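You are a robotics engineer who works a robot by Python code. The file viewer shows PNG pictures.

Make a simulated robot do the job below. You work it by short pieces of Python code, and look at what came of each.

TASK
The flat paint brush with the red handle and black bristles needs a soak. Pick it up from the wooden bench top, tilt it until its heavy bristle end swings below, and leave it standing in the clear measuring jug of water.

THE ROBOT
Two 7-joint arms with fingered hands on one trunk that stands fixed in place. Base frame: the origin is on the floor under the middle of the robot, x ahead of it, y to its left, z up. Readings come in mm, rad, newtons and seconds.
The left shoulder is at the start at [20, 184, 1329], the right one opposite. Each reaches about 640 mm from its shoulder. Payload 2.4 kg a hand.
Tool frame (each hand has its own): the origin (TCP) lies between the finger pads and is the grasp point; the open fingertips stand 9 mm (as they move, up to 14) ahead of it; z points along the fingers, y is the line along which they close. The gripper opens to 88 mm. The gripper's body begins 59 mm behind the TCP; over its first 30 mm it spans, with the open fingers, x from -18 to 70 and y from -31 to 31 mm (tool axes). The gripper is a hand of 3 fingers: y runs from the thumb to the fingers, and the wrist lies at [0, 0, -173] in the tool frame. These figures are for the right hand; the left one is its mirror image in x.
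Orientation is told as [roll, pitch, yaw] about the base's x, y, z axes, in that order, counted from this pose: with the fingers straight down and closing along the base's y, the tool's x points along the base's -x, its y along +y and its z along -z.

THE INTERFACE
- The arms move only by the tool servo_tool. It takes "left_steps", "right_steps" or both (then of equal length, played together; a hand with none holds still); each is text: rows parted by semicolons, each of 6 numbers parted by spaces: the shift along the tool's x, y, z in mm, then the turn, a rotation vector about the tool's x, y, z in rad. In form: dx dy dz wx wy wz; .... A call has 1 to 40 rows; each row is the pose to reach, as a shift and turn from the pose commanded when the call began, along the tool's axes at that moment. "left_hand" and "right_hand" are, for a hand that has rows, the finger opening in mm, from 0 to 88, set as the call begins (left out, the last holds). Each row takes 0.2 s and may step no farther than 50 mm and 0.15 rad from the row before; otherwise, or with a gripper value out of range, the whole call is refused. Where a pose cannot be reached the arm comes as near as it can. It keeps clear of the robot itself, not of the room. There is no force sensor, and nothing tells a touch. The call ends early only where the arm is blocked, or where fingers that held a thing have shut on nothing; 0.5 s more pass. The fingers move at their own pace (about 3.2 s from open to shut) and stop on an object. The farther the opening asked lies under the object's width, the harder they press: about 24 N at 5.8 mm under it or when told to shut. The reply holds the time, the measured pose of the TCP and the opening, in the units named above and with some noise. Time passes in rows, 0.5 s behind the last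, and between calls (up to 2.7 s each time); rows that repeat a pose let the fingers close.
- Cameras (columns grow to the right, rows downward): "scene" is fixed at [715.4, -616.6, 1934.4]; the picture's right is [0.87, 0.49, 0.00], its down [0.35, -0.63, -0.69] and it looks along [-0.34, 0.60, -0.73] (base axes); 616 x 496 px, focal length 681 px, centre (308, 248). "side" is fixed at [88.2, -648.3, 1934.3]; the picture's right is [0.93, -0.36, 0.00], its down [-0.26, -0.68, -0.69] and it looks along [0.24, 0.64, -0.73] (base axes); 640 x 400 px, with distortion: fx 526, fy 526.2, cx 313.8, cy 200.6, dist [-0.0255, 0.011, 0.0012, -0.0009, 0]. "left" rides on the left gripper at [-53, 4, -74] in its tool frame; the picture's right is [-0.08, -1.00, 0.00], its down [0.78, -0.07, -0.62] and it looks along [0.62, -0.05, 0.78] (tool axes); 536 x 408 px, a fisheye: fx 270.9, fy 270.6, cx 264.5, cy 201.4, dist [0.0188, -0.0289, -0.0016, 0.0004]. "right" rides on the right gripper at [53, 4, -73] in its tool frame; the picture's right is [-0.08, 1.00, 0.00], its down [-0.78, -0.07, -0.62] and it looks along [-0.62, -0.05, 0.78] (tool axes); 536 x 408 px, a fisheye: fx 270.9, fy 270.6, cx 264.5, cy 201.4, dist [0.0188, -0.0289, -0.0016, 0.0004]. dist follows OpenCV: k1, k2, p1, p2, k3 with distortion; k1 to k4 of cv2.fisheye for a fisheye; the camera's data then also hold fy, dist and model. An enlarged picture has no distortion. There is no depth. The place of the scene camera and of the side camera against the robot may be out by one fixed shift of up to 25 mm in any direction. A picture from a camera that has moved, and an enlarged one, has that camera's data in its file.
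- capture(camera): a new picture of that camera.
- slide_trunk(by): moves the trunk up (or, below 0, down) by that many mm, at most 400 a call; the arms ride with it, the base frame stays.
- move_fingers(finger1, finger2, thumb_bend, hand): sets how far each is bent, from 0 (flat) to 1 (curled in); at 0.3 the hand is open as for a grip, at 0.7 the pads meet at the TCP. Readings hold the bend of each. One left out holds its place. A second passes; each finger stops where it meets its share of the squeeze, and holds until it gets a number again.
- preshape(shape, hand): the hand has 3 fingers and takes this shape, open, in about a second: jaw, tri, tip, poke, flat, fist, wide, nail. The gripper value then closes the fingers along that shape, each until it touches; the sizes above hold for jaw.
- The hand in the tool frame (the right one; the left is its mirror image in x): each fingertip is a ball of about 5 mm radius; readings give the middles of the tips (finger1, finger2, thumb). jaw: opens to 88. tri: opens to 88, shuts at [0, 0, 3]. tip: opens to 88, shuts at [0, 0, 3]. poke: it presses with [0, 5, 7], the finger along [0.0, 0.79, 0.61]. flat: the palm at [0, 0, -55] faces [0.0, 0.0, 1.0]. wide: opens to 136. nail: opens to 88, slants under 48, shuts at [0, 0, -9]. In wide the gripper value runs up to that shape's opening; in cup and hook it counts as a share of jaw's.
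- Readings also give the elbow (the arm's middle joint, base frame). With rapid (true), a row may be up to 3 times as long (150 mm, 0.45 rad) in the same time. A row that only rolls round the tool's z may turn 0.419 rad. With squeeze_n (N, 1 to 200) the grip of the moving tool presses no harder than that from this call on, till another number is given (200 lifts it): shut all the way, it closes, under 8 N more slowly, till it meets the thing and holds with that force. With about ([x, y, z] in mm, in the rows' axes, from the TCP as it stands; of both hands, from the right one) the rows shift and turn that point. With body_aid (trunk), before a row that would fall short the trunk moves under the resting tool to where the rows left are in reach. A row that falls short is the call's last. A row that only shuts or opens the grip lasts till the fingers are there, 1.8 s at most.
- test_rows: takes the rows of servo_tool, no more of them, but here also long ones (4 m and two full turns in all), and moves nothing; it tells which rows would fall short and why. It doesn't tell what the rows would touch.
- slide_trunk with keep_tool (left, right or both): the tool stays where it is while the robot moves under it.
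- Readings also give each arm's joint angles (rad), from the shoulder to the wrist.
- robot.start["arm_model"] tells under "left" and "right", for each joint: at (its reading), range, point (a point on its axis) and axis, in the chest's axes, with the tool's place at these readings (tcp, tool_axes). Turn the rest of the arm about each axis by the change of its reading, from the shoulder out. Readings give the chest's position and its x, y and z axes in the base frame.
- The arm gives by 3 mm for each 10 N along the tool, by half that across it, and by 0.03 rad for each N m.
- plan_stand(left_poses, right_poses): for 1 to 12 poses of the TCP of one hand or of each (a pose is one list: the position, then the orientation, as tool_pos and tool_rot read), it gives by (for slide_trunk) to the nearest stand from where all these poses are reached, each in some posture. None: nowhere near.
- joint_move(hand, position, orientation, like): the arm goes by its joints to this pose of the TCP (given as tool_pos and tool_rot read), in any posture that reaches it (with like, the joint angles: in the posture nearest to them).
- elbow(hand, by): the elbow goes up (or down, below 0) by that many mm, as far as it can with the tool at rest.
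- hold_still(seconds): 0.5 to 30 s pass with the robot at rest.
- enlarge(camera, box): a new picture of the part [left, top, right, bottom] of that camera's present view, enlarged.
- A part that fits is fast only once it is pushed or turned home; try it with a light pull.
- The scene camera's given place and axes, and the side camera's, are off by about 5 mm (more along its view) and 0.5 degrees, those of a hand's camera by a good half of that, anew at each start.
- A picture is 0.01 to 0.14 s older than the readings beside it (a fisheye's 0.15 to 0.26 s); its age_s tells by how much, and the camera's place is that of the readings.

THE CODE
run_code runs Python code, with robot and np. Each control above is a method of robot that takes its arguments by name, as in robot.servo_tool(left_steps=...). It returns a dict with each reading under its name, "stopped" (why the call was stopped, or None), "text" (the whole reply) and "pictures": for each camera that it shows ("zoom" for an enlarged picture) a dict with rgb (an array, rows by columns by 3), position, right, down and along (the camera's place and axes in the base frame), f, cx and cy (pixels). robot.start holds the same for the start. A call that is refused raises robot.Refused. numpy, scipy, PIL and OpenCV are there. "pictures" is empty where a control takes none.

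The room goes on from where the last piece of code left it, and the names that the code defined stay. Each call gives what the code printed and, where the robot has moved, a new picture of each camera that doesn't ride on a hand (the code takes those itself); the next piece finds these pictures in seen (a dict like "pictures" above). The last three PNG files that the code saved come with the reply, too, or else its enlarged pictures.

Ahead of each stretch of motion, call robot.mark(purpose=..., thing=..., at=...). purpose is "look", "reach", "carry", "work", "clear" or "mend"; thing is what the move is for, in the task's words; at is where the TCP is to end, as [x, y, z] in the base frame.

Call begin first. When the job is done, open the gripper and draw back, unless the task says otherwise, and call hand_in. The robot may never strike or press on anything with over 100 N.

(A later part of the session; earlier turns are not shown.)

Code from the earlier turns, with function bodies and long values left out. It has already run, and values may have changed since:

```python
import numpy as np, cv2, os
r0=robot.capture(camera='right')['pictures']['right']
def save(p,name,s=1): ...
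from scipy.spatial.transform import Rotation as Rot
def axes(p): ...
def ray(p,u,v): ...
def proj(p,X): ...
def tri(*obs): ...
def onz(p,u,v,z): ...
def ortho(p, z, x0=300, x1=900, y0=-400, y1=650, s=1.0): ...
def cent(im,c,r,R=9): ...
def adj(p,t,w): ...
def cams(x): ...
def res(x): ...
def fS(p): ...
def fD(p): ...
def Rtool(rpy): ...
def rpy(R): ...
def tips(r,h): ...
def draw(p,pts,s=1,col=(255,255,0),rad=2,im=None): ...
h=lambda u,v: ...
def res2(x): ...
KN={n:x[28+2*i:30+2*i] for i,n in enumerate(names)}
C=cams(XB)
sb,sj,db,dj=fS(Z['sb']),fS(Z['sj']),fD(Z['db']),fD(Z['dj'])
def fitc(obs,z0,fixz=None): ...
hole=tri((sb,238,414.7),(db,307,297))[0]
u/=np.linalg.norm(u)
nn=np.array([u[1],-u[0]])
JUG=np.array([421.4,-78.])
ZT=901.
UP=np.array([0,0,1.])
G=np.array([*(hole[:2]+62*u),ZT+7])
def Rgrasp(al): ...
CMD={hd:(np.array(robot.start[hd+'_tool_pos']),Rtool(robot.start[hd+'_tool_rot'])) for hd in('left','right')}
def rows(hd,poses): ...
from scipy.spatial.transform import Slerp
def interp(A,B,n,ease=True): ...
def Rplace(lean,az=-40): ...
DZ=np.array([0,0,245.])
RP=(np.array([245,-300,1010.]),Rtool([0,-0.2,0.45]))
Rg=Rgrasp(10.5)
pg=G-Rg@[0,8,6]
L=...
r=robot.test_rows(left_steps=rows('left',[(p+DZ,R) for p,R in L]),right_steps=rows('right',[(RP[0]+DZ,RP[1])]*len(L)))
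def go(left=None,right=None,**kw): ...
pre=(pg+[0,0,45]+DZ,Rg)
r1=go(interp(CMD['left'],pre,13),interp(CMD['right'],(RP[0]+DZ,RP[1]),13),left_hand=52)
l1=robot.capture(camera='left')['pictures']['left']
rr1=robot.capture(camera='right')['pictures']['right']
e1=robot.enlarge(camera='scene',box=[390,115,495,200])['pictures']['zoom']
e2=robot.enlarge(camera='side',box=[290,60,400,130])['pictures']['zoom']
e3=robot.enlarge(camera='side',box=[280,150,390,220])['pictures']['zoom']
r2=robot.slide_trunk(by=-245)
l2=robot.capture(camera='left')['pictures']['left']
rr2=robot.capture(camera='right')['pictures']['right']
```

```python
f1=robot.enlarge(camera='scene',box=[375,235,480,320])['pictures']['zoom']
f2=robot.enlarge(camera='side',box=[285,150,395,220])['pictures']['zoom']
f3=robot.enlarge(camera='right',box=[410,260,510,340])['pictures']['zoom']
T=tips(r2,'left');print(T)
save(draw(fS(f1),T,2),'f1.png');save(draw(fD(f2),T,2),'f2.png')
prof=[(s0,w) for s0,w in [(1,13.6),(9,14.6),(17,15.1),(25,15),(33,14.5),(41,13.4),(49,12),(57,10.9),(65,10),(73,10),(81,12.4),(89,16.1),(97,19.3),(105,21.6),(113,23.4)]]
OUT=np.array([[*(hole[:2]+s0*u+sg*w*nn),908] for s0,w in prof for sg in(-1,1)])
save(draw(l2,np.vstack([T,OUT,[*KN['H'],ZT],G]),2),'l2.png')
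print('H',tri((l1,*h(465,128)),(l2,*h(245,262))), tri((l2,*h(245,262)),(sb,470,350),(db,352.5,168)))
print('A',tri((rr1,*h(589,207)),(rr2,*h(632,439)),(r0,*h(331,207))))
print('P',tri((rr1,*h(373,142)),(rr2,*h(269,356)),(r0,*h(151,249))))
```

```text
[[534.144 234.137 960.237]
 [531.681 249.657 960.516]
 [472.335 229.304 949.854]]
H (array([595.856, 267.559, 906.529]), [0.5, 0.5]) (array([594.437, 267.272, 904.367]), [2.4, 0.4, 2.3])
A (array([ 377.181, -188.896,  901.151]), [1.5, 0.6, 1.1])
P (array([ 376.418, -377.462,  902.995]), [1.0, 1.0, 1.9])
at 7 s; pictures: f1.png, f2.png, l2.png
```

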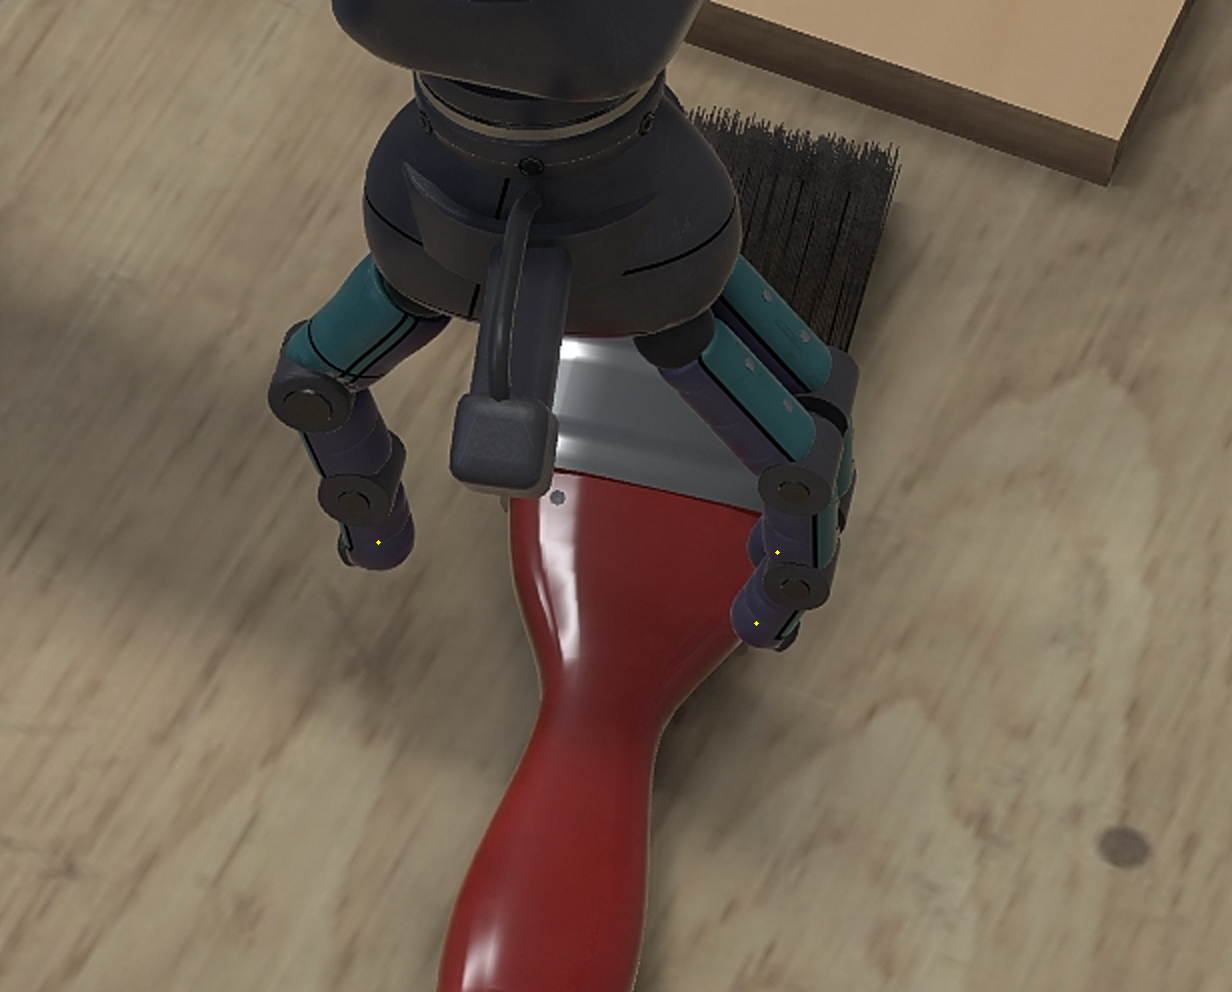

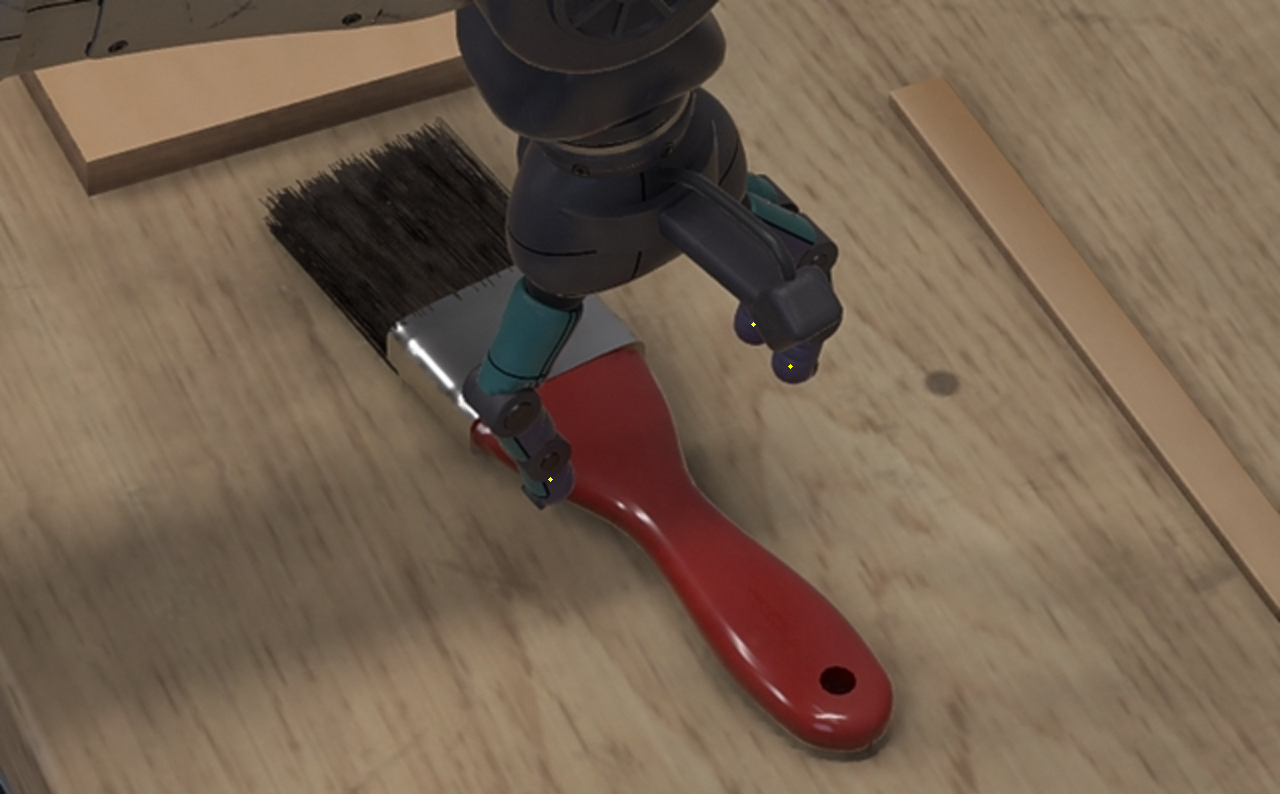

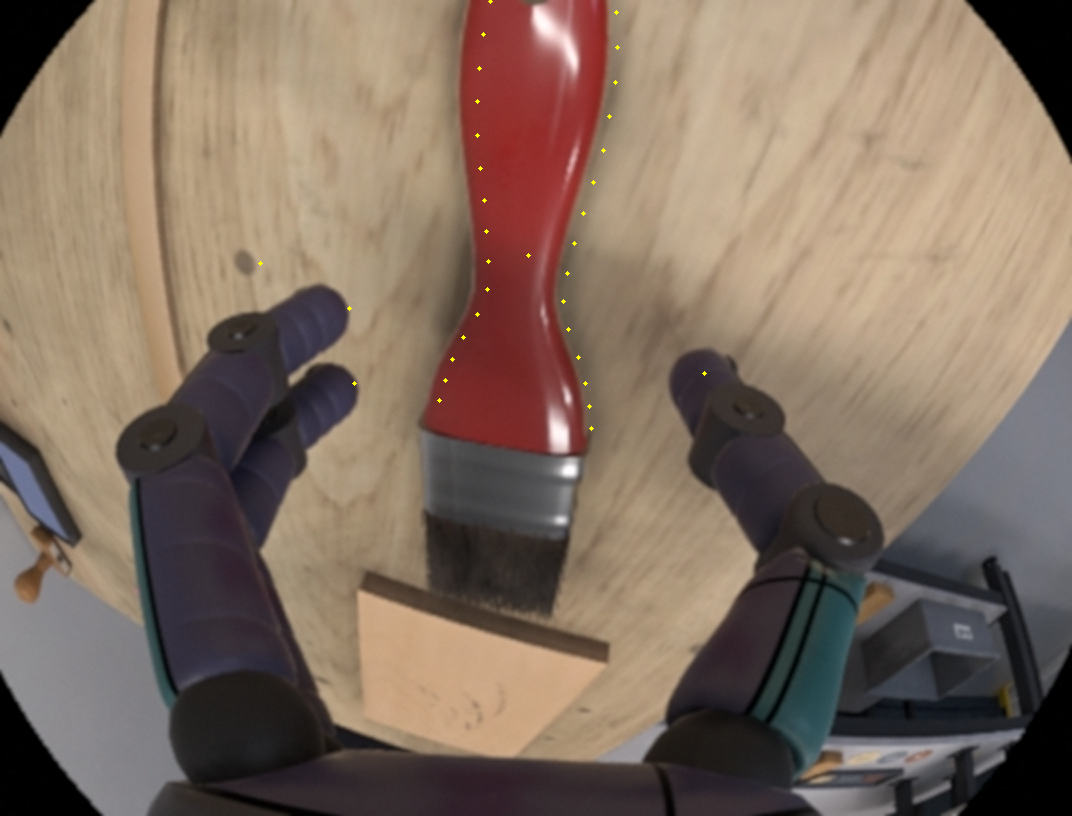

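```python
F1,F2=fS(f1),fD(f2)
for n_,p1,p2 in [('thumb',(384,540),(552,483)),('f1',(760,619),(792,364)),('knot',(1123,847),(941,383)),('th knuckle',(350,502),(550,461)),('th knuckle2',(308,408),(519,415))]:
    print(n_,tri((F1,*h(*p1)),(F2,*h(*p2))))
print('hole',tri((sb,*h(476,830)),(F2,*h(838,680))))
print('knot',tri((sb,*h(940,699)),(F2,*h(941,383))))
print('board corner',tri((sb,*h(439,21)),(F2,*h(91,194))))
print('bristle L',tri((sb,*h(538,112)),(F2,*h(263,197))),'R',tri((sb,*h(767,158)),(F2,*h(441,119))))
E1,E2=fS(e1),fD(e2)
save(draw(E2,tips(r1,'left'),2),'e2.png');save(f3,'f3.png',2);save(e3,'e3.png',2)
```

```text
thumb (array([472.909, 230.102, 948.546]), [0.8, 0.8])
f1 (array([534.624, 234.326, 960.65 ]), [0.3, 0.3])
knot (array([594.17, 269.9 , 900.39]), [0.4, 0.4])
th knuckle (array([468.703, 221.851, 964.482]), [0.3, 0.3])
th knuckle2 (array([459.872, 220.023, 984.106]), [0.2, 0.2])
hole (array([523.57 , 177.283, 915.01 ]), [0.5, 0.5])
knot (array([594.102, 269.833, 900.566]), [0.4, 0.4])
board corner (array([421.517, 407.201, 901.509]), [0.3, 0.3])
bristle L (array([456.728, 377.02 , 915.226]), [0.4, 0.4]) R (array([508.301, 386.906, 916.796]), [0.8, 0.8])
at 7 s; pictures: e2.png, f3.png, e3.png
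```

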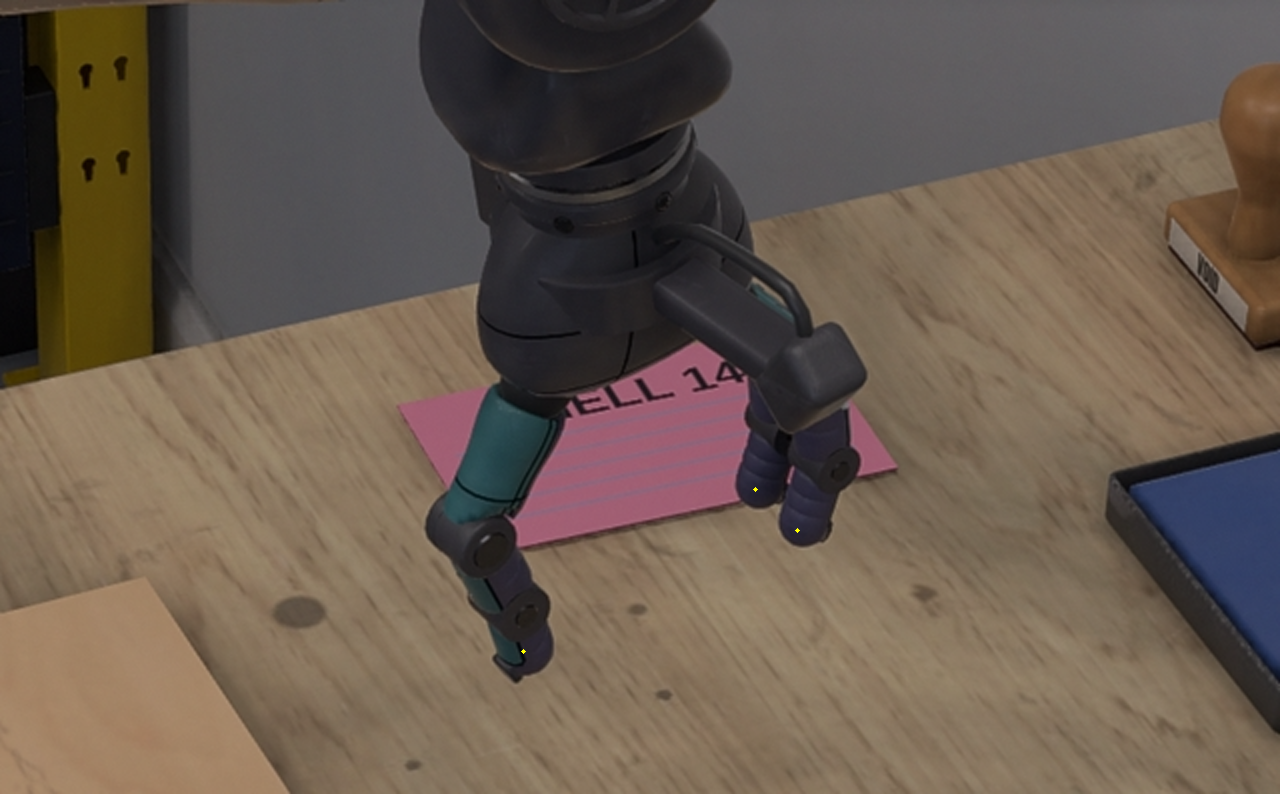

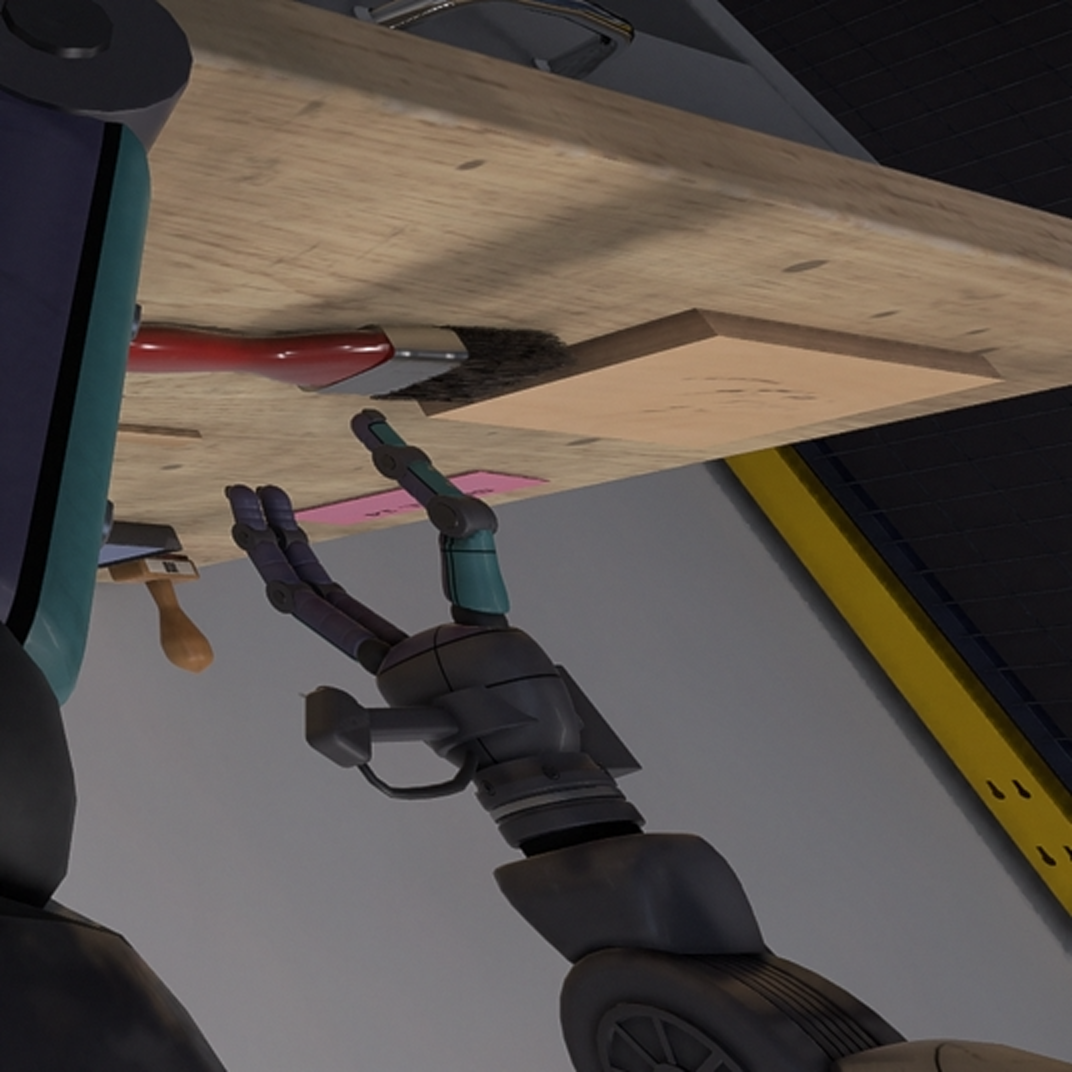

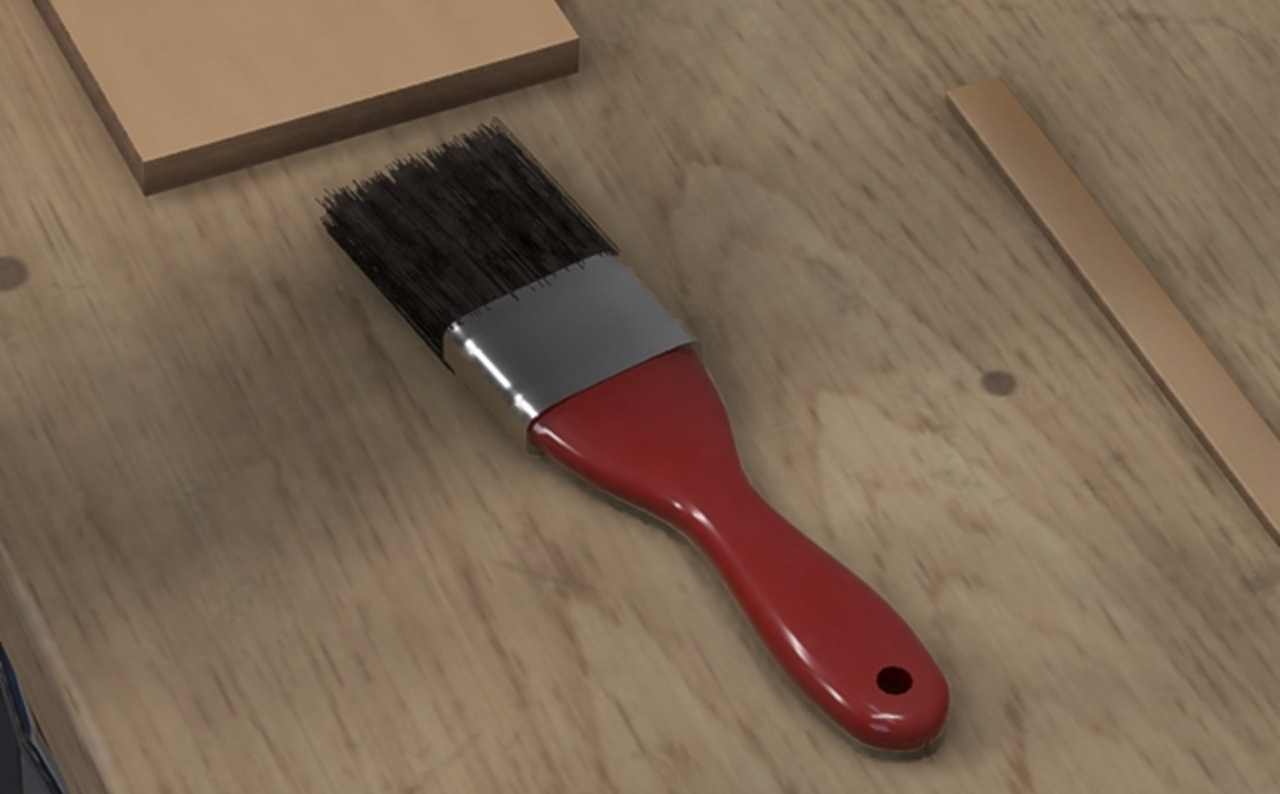

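```python
r3=robot.move_fingers(thumb_bend=0.63,hand='left');print(r3['text']);print(tips(r3,'left'))
l3=robot.capture(camera='left')['pictures']['left'];save(l3,'l3.png',2)
f1=robot.enlarge(camera='scene',box=[375,235,480,320])['pictures']['zoom']
f3=robot.enlarge(camera='right',box=[420,270,490,330])['pictures']['zoom']
save(draw(fS(f1),tips(r3,'left'),2),'f1.png');save(f3['rgb'][::-1,::-1],'f3.png',2)
```

```text
time: 7.6
left_tool_pos: [500.6, 234.6, 957.3]
left_tool_rot: [0.186, -0.003, -1.372]
left_opening: 30.8
left_shape: fingers
left_bend: [0.46, 0.46, 0.63]
left_fingertips: [[-8.1, 30.5, 4.2], [7.6, 31.2, 4.0], [0.4, -13.2, 2.8]]
left_joint angles: [1.96, 0.147, 0.138, 0.607, -0.215, -1.176, 0.164]
left_elbow: [246.3, 215.4, 1150.7]
right_tool_pos: [246.0, -299.4, 1009.0]
right_tool_rot: [0.001, -0.2, 0.451]
right_opening: 88.2
right_shape: jaw
right_bend: [0.3, 0.3, 0.3]
right_fingertips: [[7.3, 48.6, 3.4], [-7.7, 49.0, 3.8], [-0.3, -50.2, 2.8]]
right_joint angles: [2.929, 1.592, 0.679, 2.215, -1.342, -1.758, -1.346]
right_elbow: [42.3, -421.5, 1093.3]
trunk travel left (down, up): [-297.0, 533.0]
chest position: [-0.3, -0.9, 1083.3]
chest axes: [[1.0, 0.0, -0.0003], [0.0, 1.0, 0.0001], [0.0003, -0.0001, 1.0]]
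[[532.344 232.737 958.837]
 [529.881 248.257 959.116]
 [488.315 232.517 952.106]]
at 8 s; pictures: scene, side, l3.png, f1.png, f3.png
```

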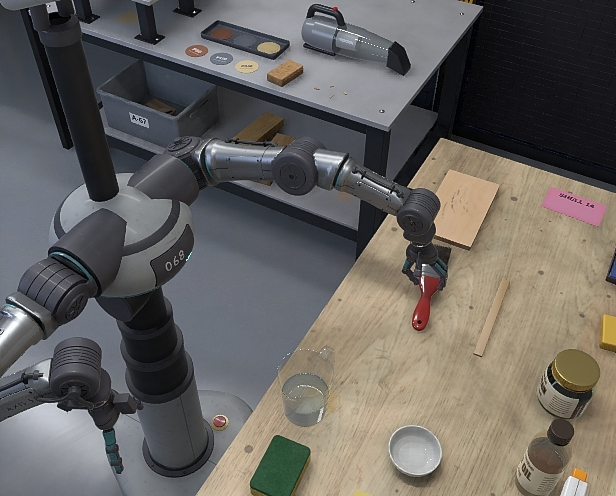

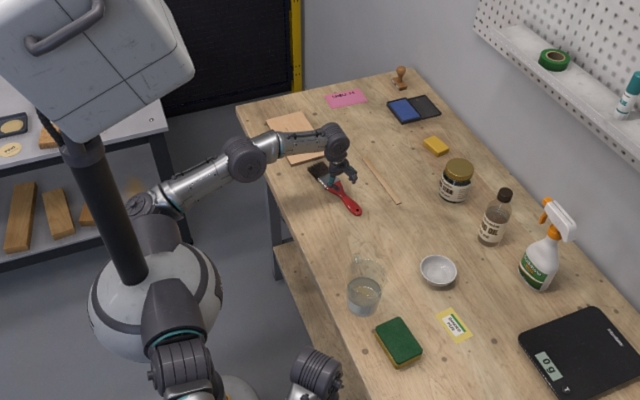

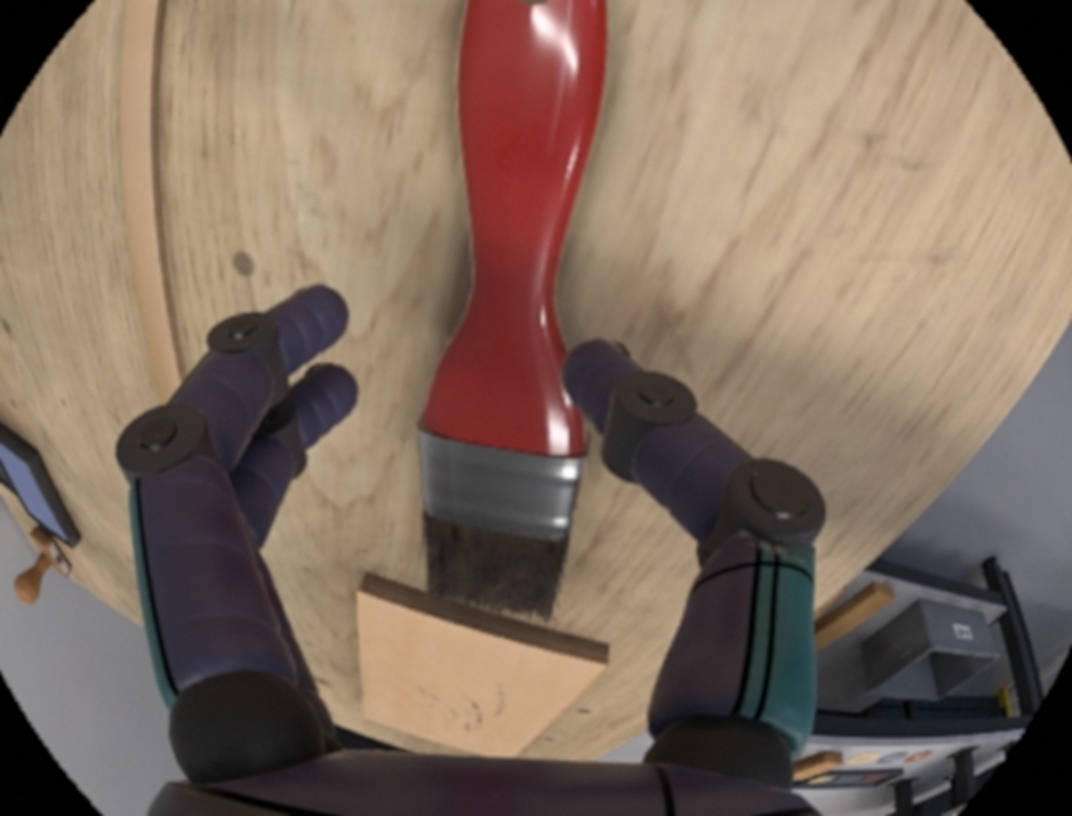

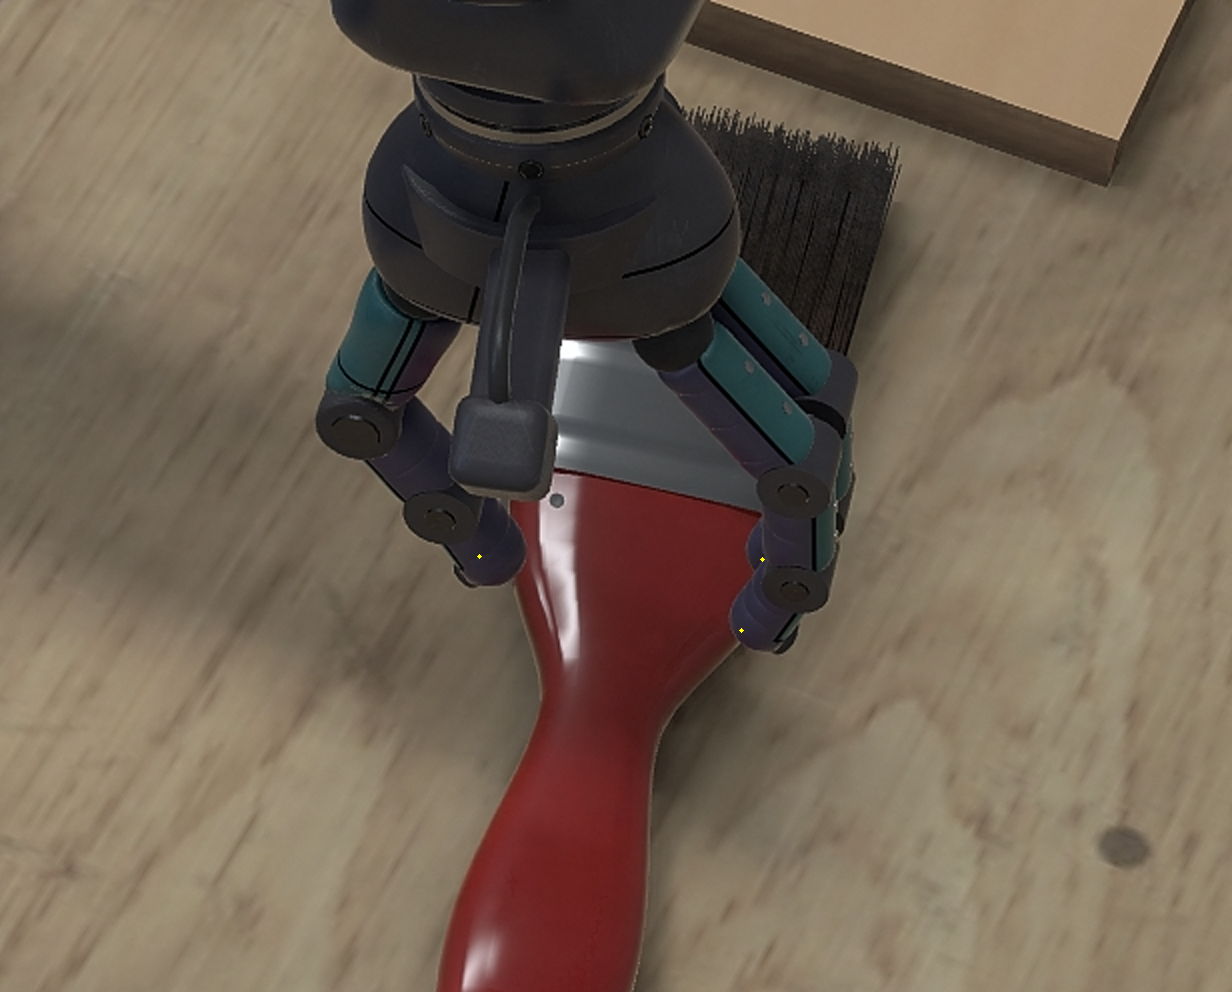

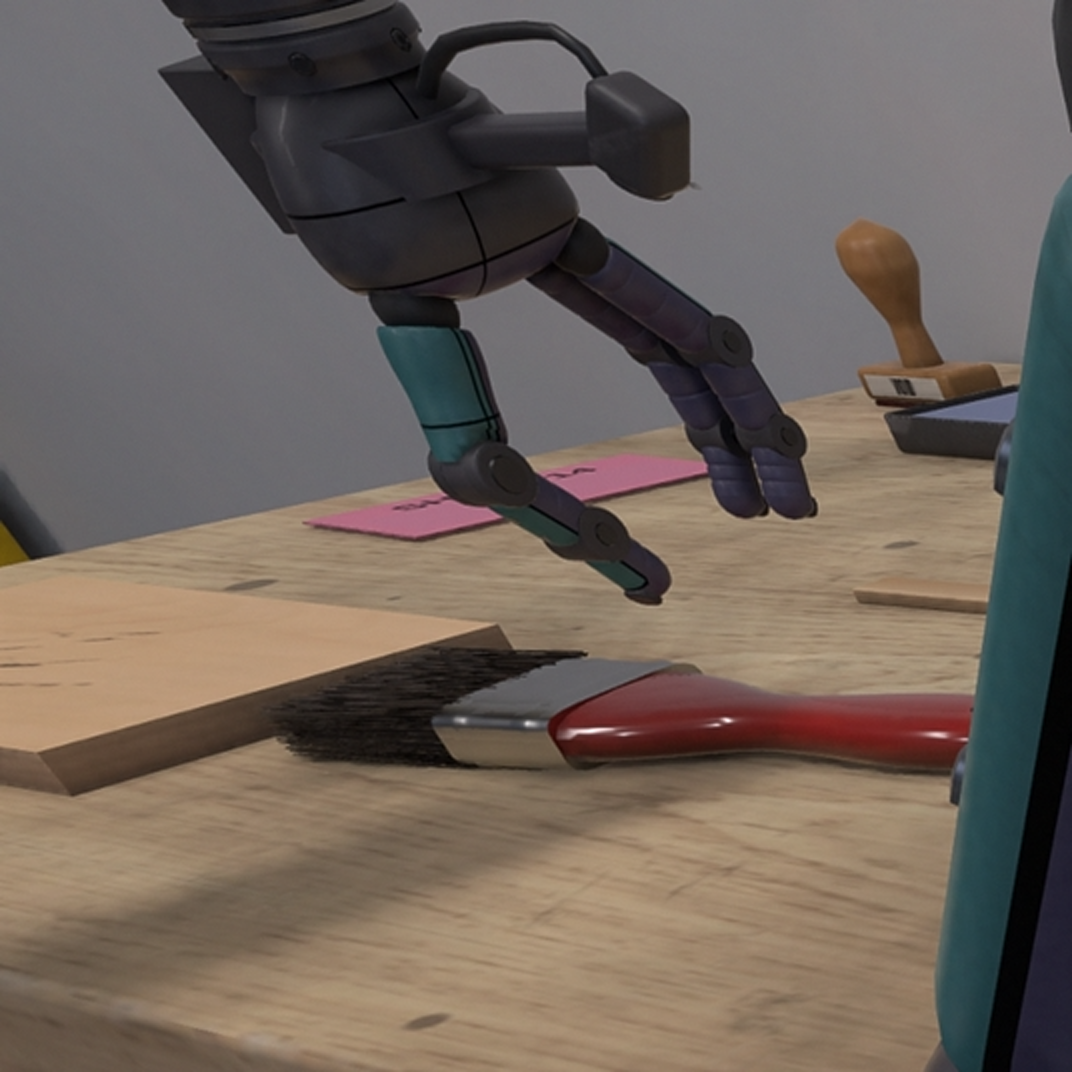

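```python
Rg=Rgrasp(10);pg=G-Rg@[0,8,3.5];pg[2]=911.8;print(pg)
robot.mark(purpose='reach',thing='paint brush with the red handle',at=[float(v) for v in pg])
r4=go(interp(CMD['left'],(pg,Rg),6))
print(tips(r4,'left'))
def look(r,sbox,dbox,rbox=None):
    global lc,zs,zd,zr
    lc=robot.capture(camera='left')['pictures']['left'];save(lc,'lc.png',2)
    zs=fS(robot.enlarge(camera='scene',box=sbox)['pictures']['zoom'])
    zd=fD(robot.enlarge(camera='side',box=dbox)['pictures']['zoom'])
    im=np.zeros((496,616+640,3),np.uint8);im[:zs['rgb'].shape[0],:zs['rgb'].shape[1]]=zs['rgb'];im[:zd['rgb'].shape[0],616:616+zd['rgb'].shape[1]]=zd['rgb'];save(im,'zz.png')
    if rbox:
        zr=robot.enlarge(camera='right',box=rbox)['pictures']['zoom'];save(zr['rgb'][::-1,::-1],'zr.png',2)
look(r4,[375,245,480,330],[285,155,395,225],[420,265,480,315])
```

```text
[503.076 236.576 911.8  ]
time: 9.3
left_tool_pos: [503.0, 236.2, 912.4]
left_tool_rot: [0.175, -0.005, -1.371]
left_opening: 30.6
left_shape: fingers
left_bend: [0.46, 0.46, 0.63]
left_fingertips: [[-8.1, 30.5, 4.2], [7.6, 31.2, 4.0], [0.4, -13.2, 2.8]]
left_joint angles: [1.852, 0.15, 0.14, 0.592, -0.208, -1.091, 0.159]
left_elbow: [255.9, 214.2, 1125.2]
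right_tool_pos: [245.9, -299.4, 1008.9]
right_tool_rot: [0.001, -0.2, 0.451]
right_opening: 88.2
right_shape: jaw
right_bend: [0.3, 0.3, 0.3]
right_fingertips: [[7.3, 48.6, 3.4], [-7.7, 49.0, 3.8], [-0.3, -50.2, 2.8]]
right_joint angles: [2.929, 1.593, 0.679, 2.215, -1.342, -1.758, -1.346]
right_elbow: [40.9, -424.6, 1091.5]
left joints allow a turn about the tool's z of: [3.316, -2.967]
trunk travel left (down, up): [-297.0, 533.0]
chest position: [-0.4, -0.9, 1083.3]
chest axes: [[1.0, 0.0, -0.0002], [0.0, 1.0, 0.0001], [0.0002, -0.0001, 1.0]]
[[534.76  234.373 913.615]
 [532.285 249.892 913.855]
 [490.664 234.084 907.343]]
at 9 s; pictures: scene, side, lc.png, zz.png, zr.png
```

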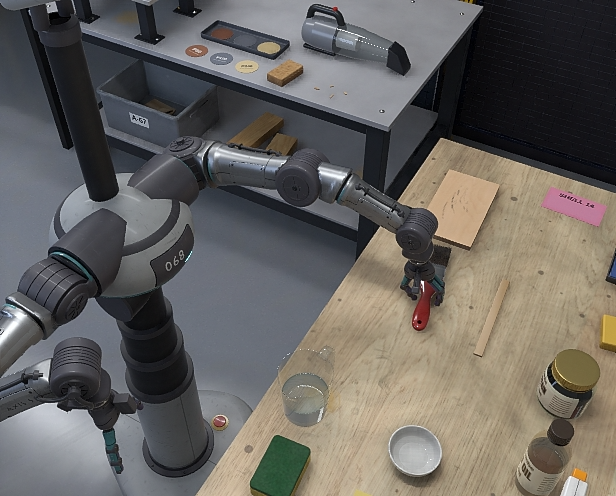

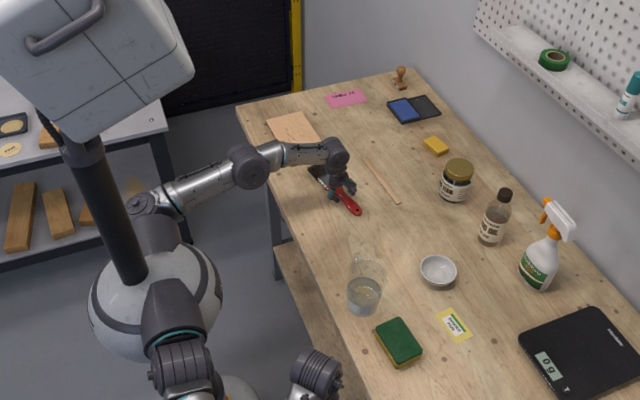

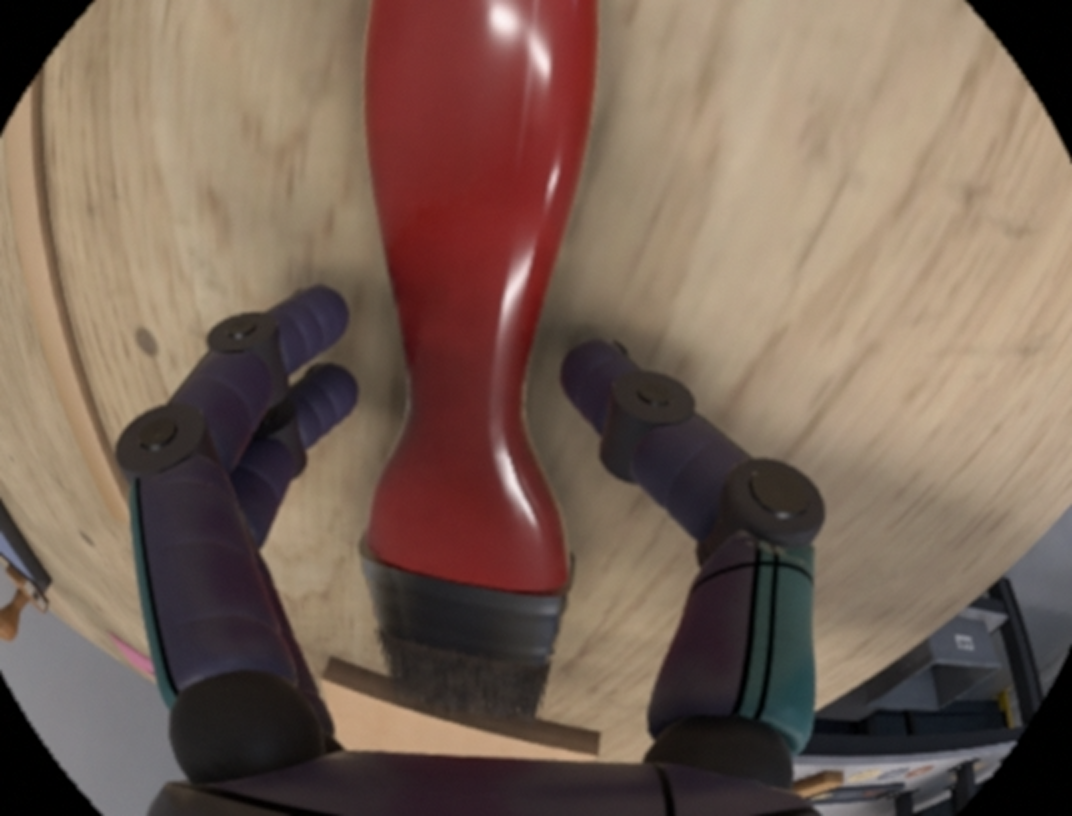

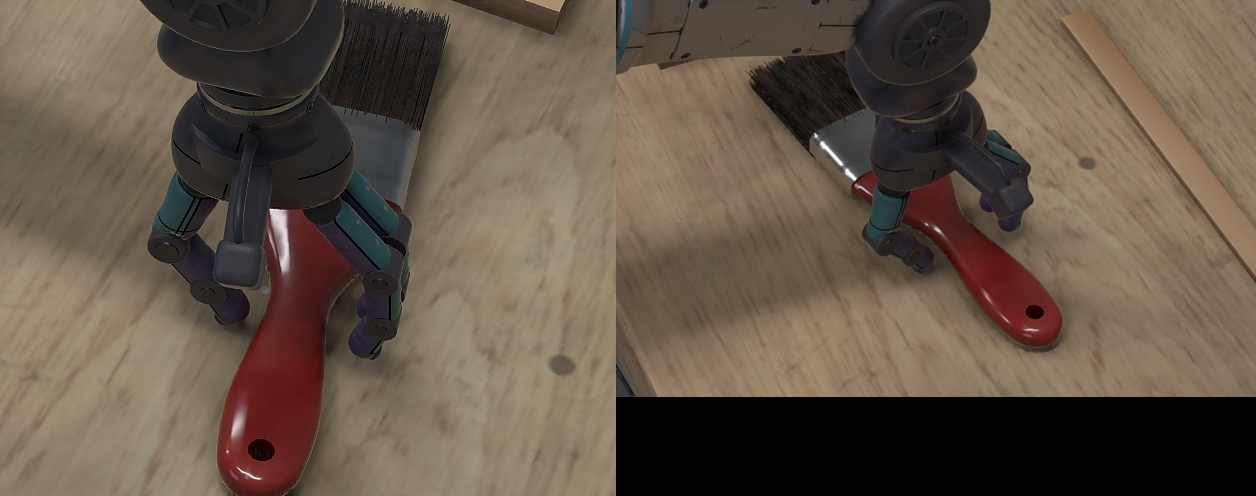

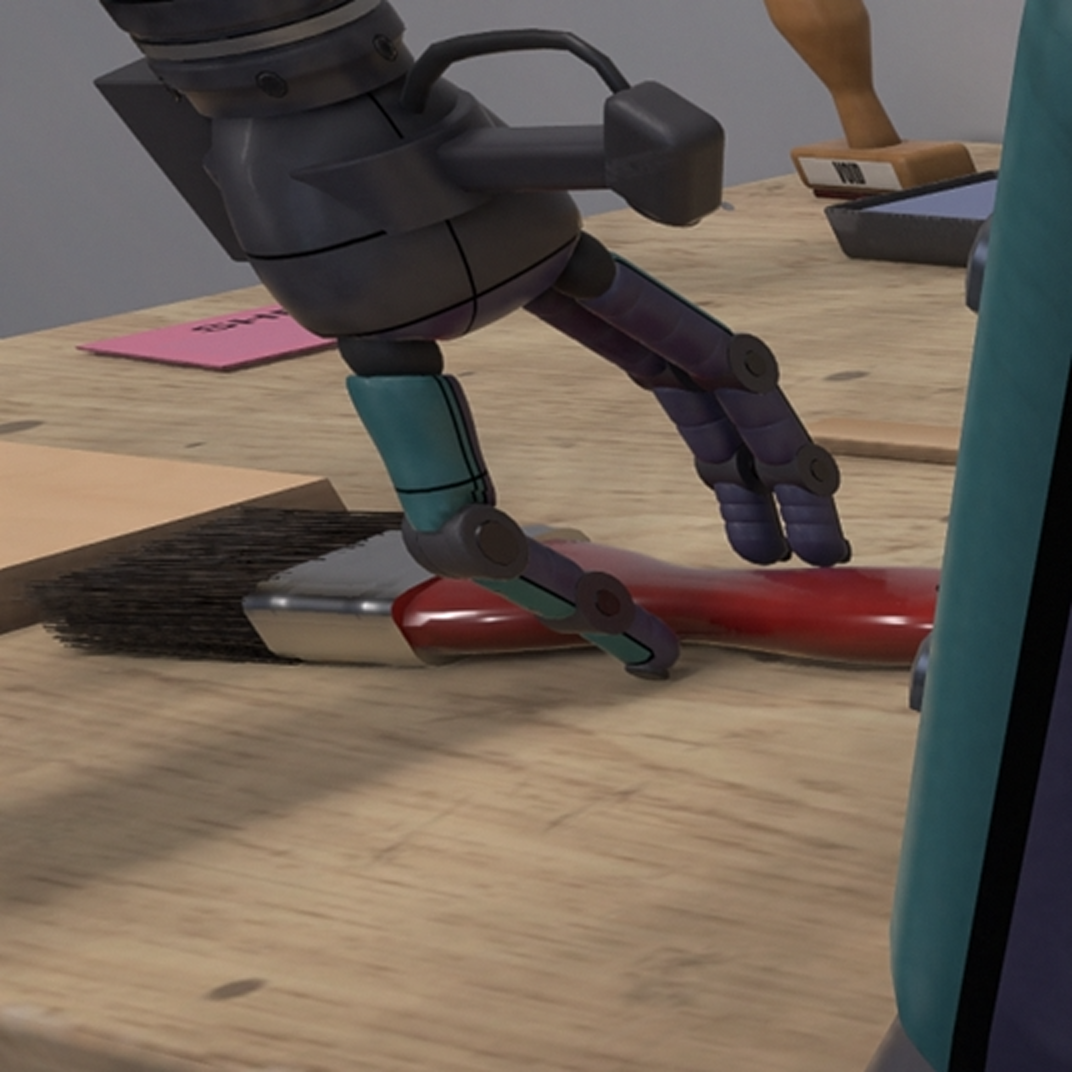

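```python
lpre=lc
r5=robot.move_fingers(finger1=0.66,finger2=0.66,thumb_bend=0.74,hand='left');print(r5['text']);print(tips(r5,'left'))
look(r5,[375,245,480,330],[285,155,395,225],[420,265,480,315])
```

```text
time: 10.3
left_tool_pos: [503.1, 236.8, 913.8]
left_tool_rot: [0.178, -0.005, -1.37]
left_opening: 14.9
left_shape: fingers
left_bend: [0.55, 0.56, 0.69]
left_fingertips: [[-8.5, 20.7, 6.8], [7.5, 18.4, 6.4], [-0.6, -8.3, 4.0]]
left_joint angles: [1.855, 0.15, 0.14, 0.592, -0.209, -1.093, 0.159]
left_elbow: [255.9, 214.2, 1125.2]
right_tool_pos: [245.7, -299.5, 1008.8]
right_tool_rot: [0.001, -0.2, 0.451]
right_opening: 88.2
right_shape: jaw
right_bend: [0.3, 0.3, 0.3]
right_fingertips: [[7.3, 48.6, 3.4], [-7.7, 49.0, 3.8], [-0.3, -50.2, 2.8]]
right_joint angles: [2.929, 1.593, 0.679, 2.215, -1.342, -1.758, -1.346]
right_elbow: [40.9, -424.6, 1091.5]
trunk travel left (down, up): [-297.0, 533.0]
chest position: [-0.7, -1.0, 1083.3]
chest axes: [[1.0, 0.0, 0.0001], [0.0, 1.0, 0.0002], [-0.0001, -0.0002, 1.0]]
[[525.942 232.76  910.815]
 [520.463 247.972 910.722]
 [495.914 234.698 908.397]]
at 10 s; pictures: scene, side, lc.png, zz.png, zr.png
```

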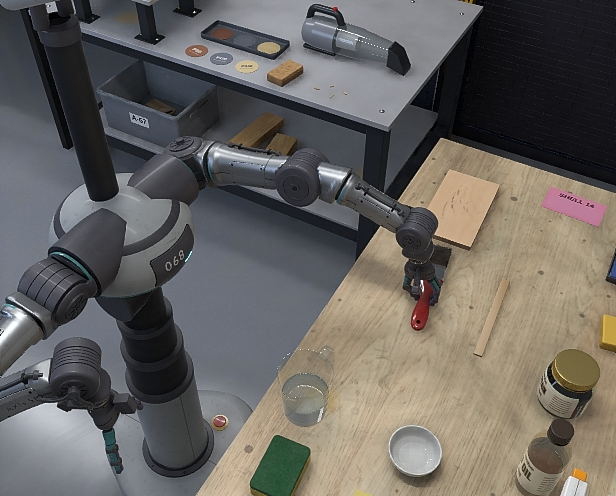

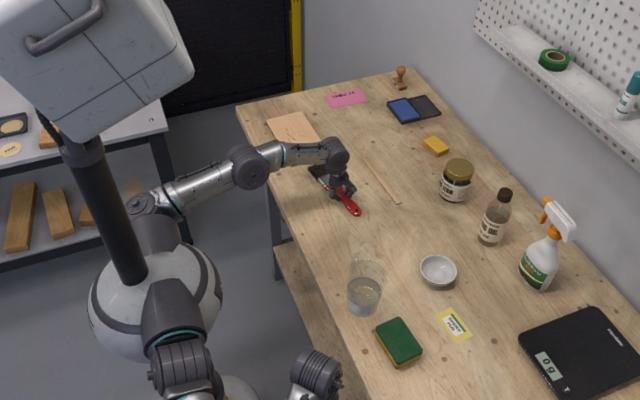

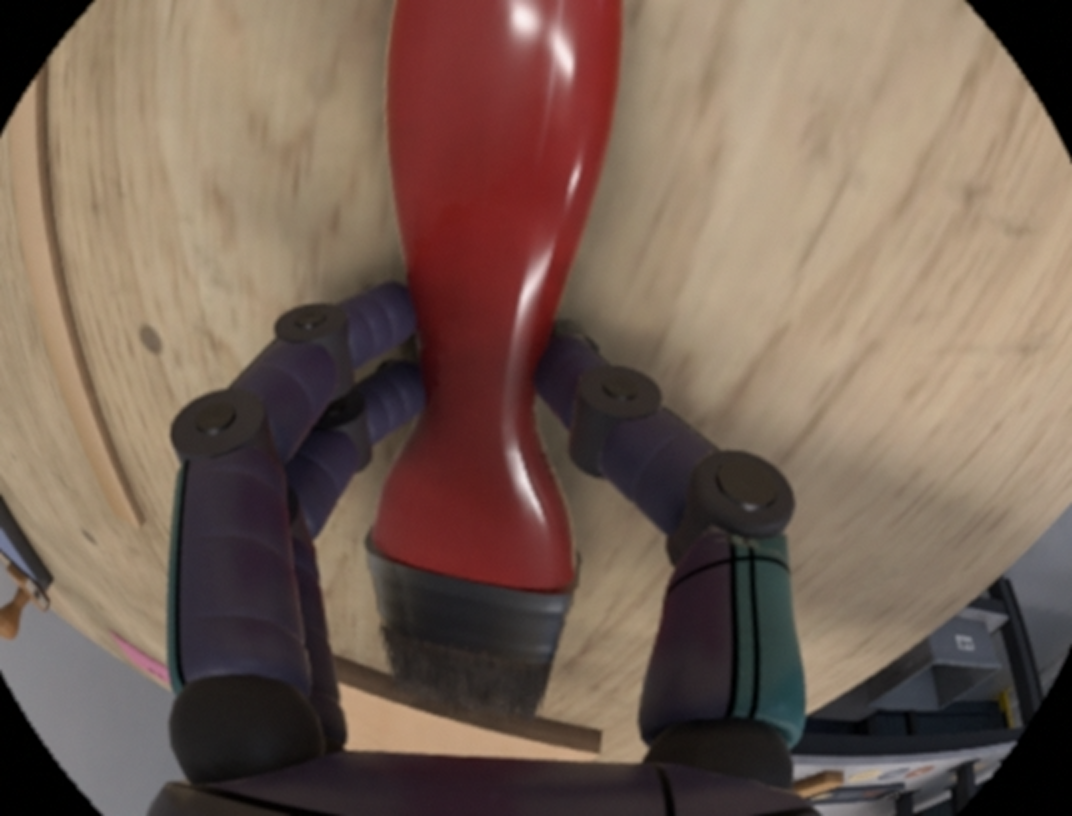

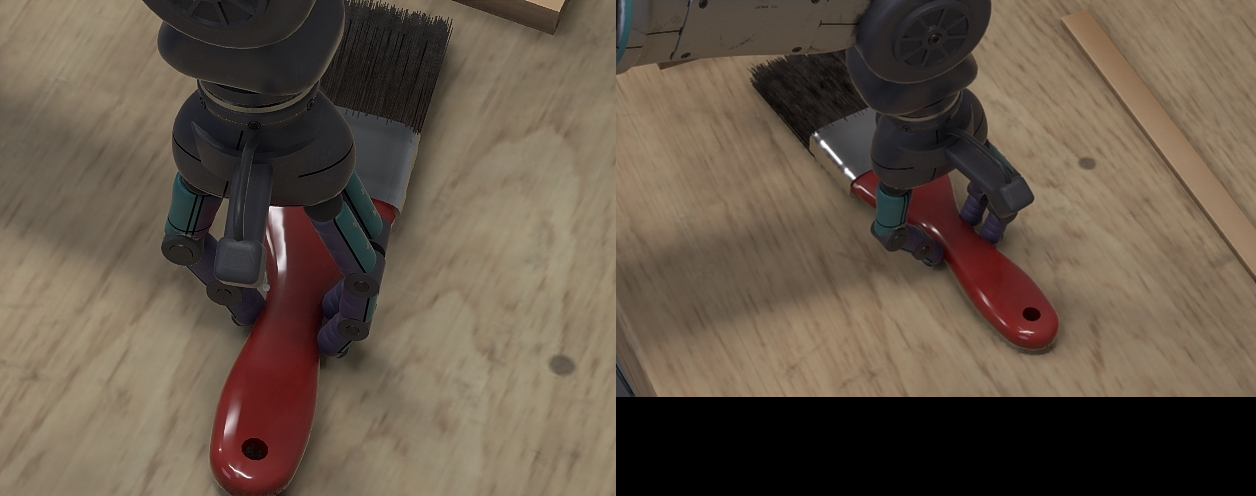

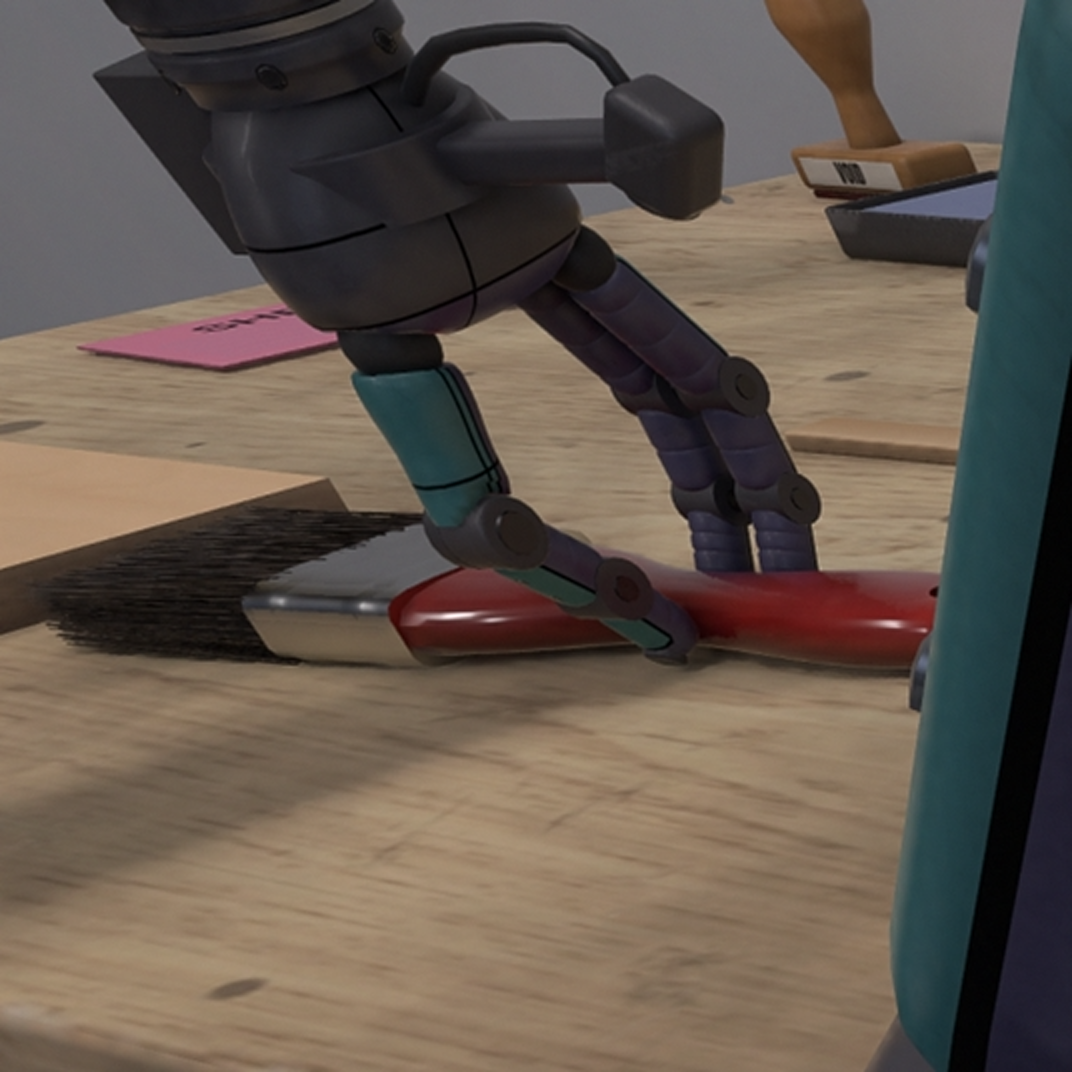

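```python
lgrip=lc;zs5,zd5=zs,zd
robot.mark(purpose='carry',thing='paint brush with the red handle',at=[448.,-108.,1048.])
r6=go(interp(CMD['left'],(pg+[-4,-4,42],Rg),6))
look(r6,[375,225,485,315],[280,145,390,215],[420,272,485,322])
```

```text
time: 11.9
left_tool_pos: [498.2, 232.5, 955.5]
left_tool_rot: [0.176, -0.005, -1.37]
left_opening: 0.1
left_shape: fingers
left_bend: [0.68, 0.68, 0.75]
left_fingertips: [[-7.7, 8.0, 4.1], [7.4, 6.2, 2.4], [-0.3, 4.1, -2.8]]
left_joint angles: [1.979, 0.143, 0.131, 0.658, -0.208, -1.154, 0.173]
left_elbow: [249.2, 215.5, 1153.7]
right_tool_pos: [246.0, -299.4, 1008.8]
right_tool_rot: [0.001, -0.2, 0.451]
right_opening: 88.2
right_shape: jaw
right_bend: [0.3, 0.3, 0.3]
right_fingertips: [[7.3, 48.6, 3.4], [-7.7, 49.0, 3.8], [-0.3, -50.2, 2.8]]
right_joint angles: [2.929, 1.593, 0.679, 2.215, -1.342, -1.758, -1.346]
right_elbow: [40.9, -424.6, 1091.5]
left joints allow a turn about the tool's z of: [3.316, -2.967]
trunk travel left (down, up): [-297.0, 533.0]
chest position: [-0.3, -0.9, 1083.3]
chest axes: [[1.0, 0.0, -0.0003], [0.0, 1.0, 0.0001], [0.0003, -0.0001, 1.0]]
at 12 s; pictures: scene, side, lc.png, zz.png, zr.png
```

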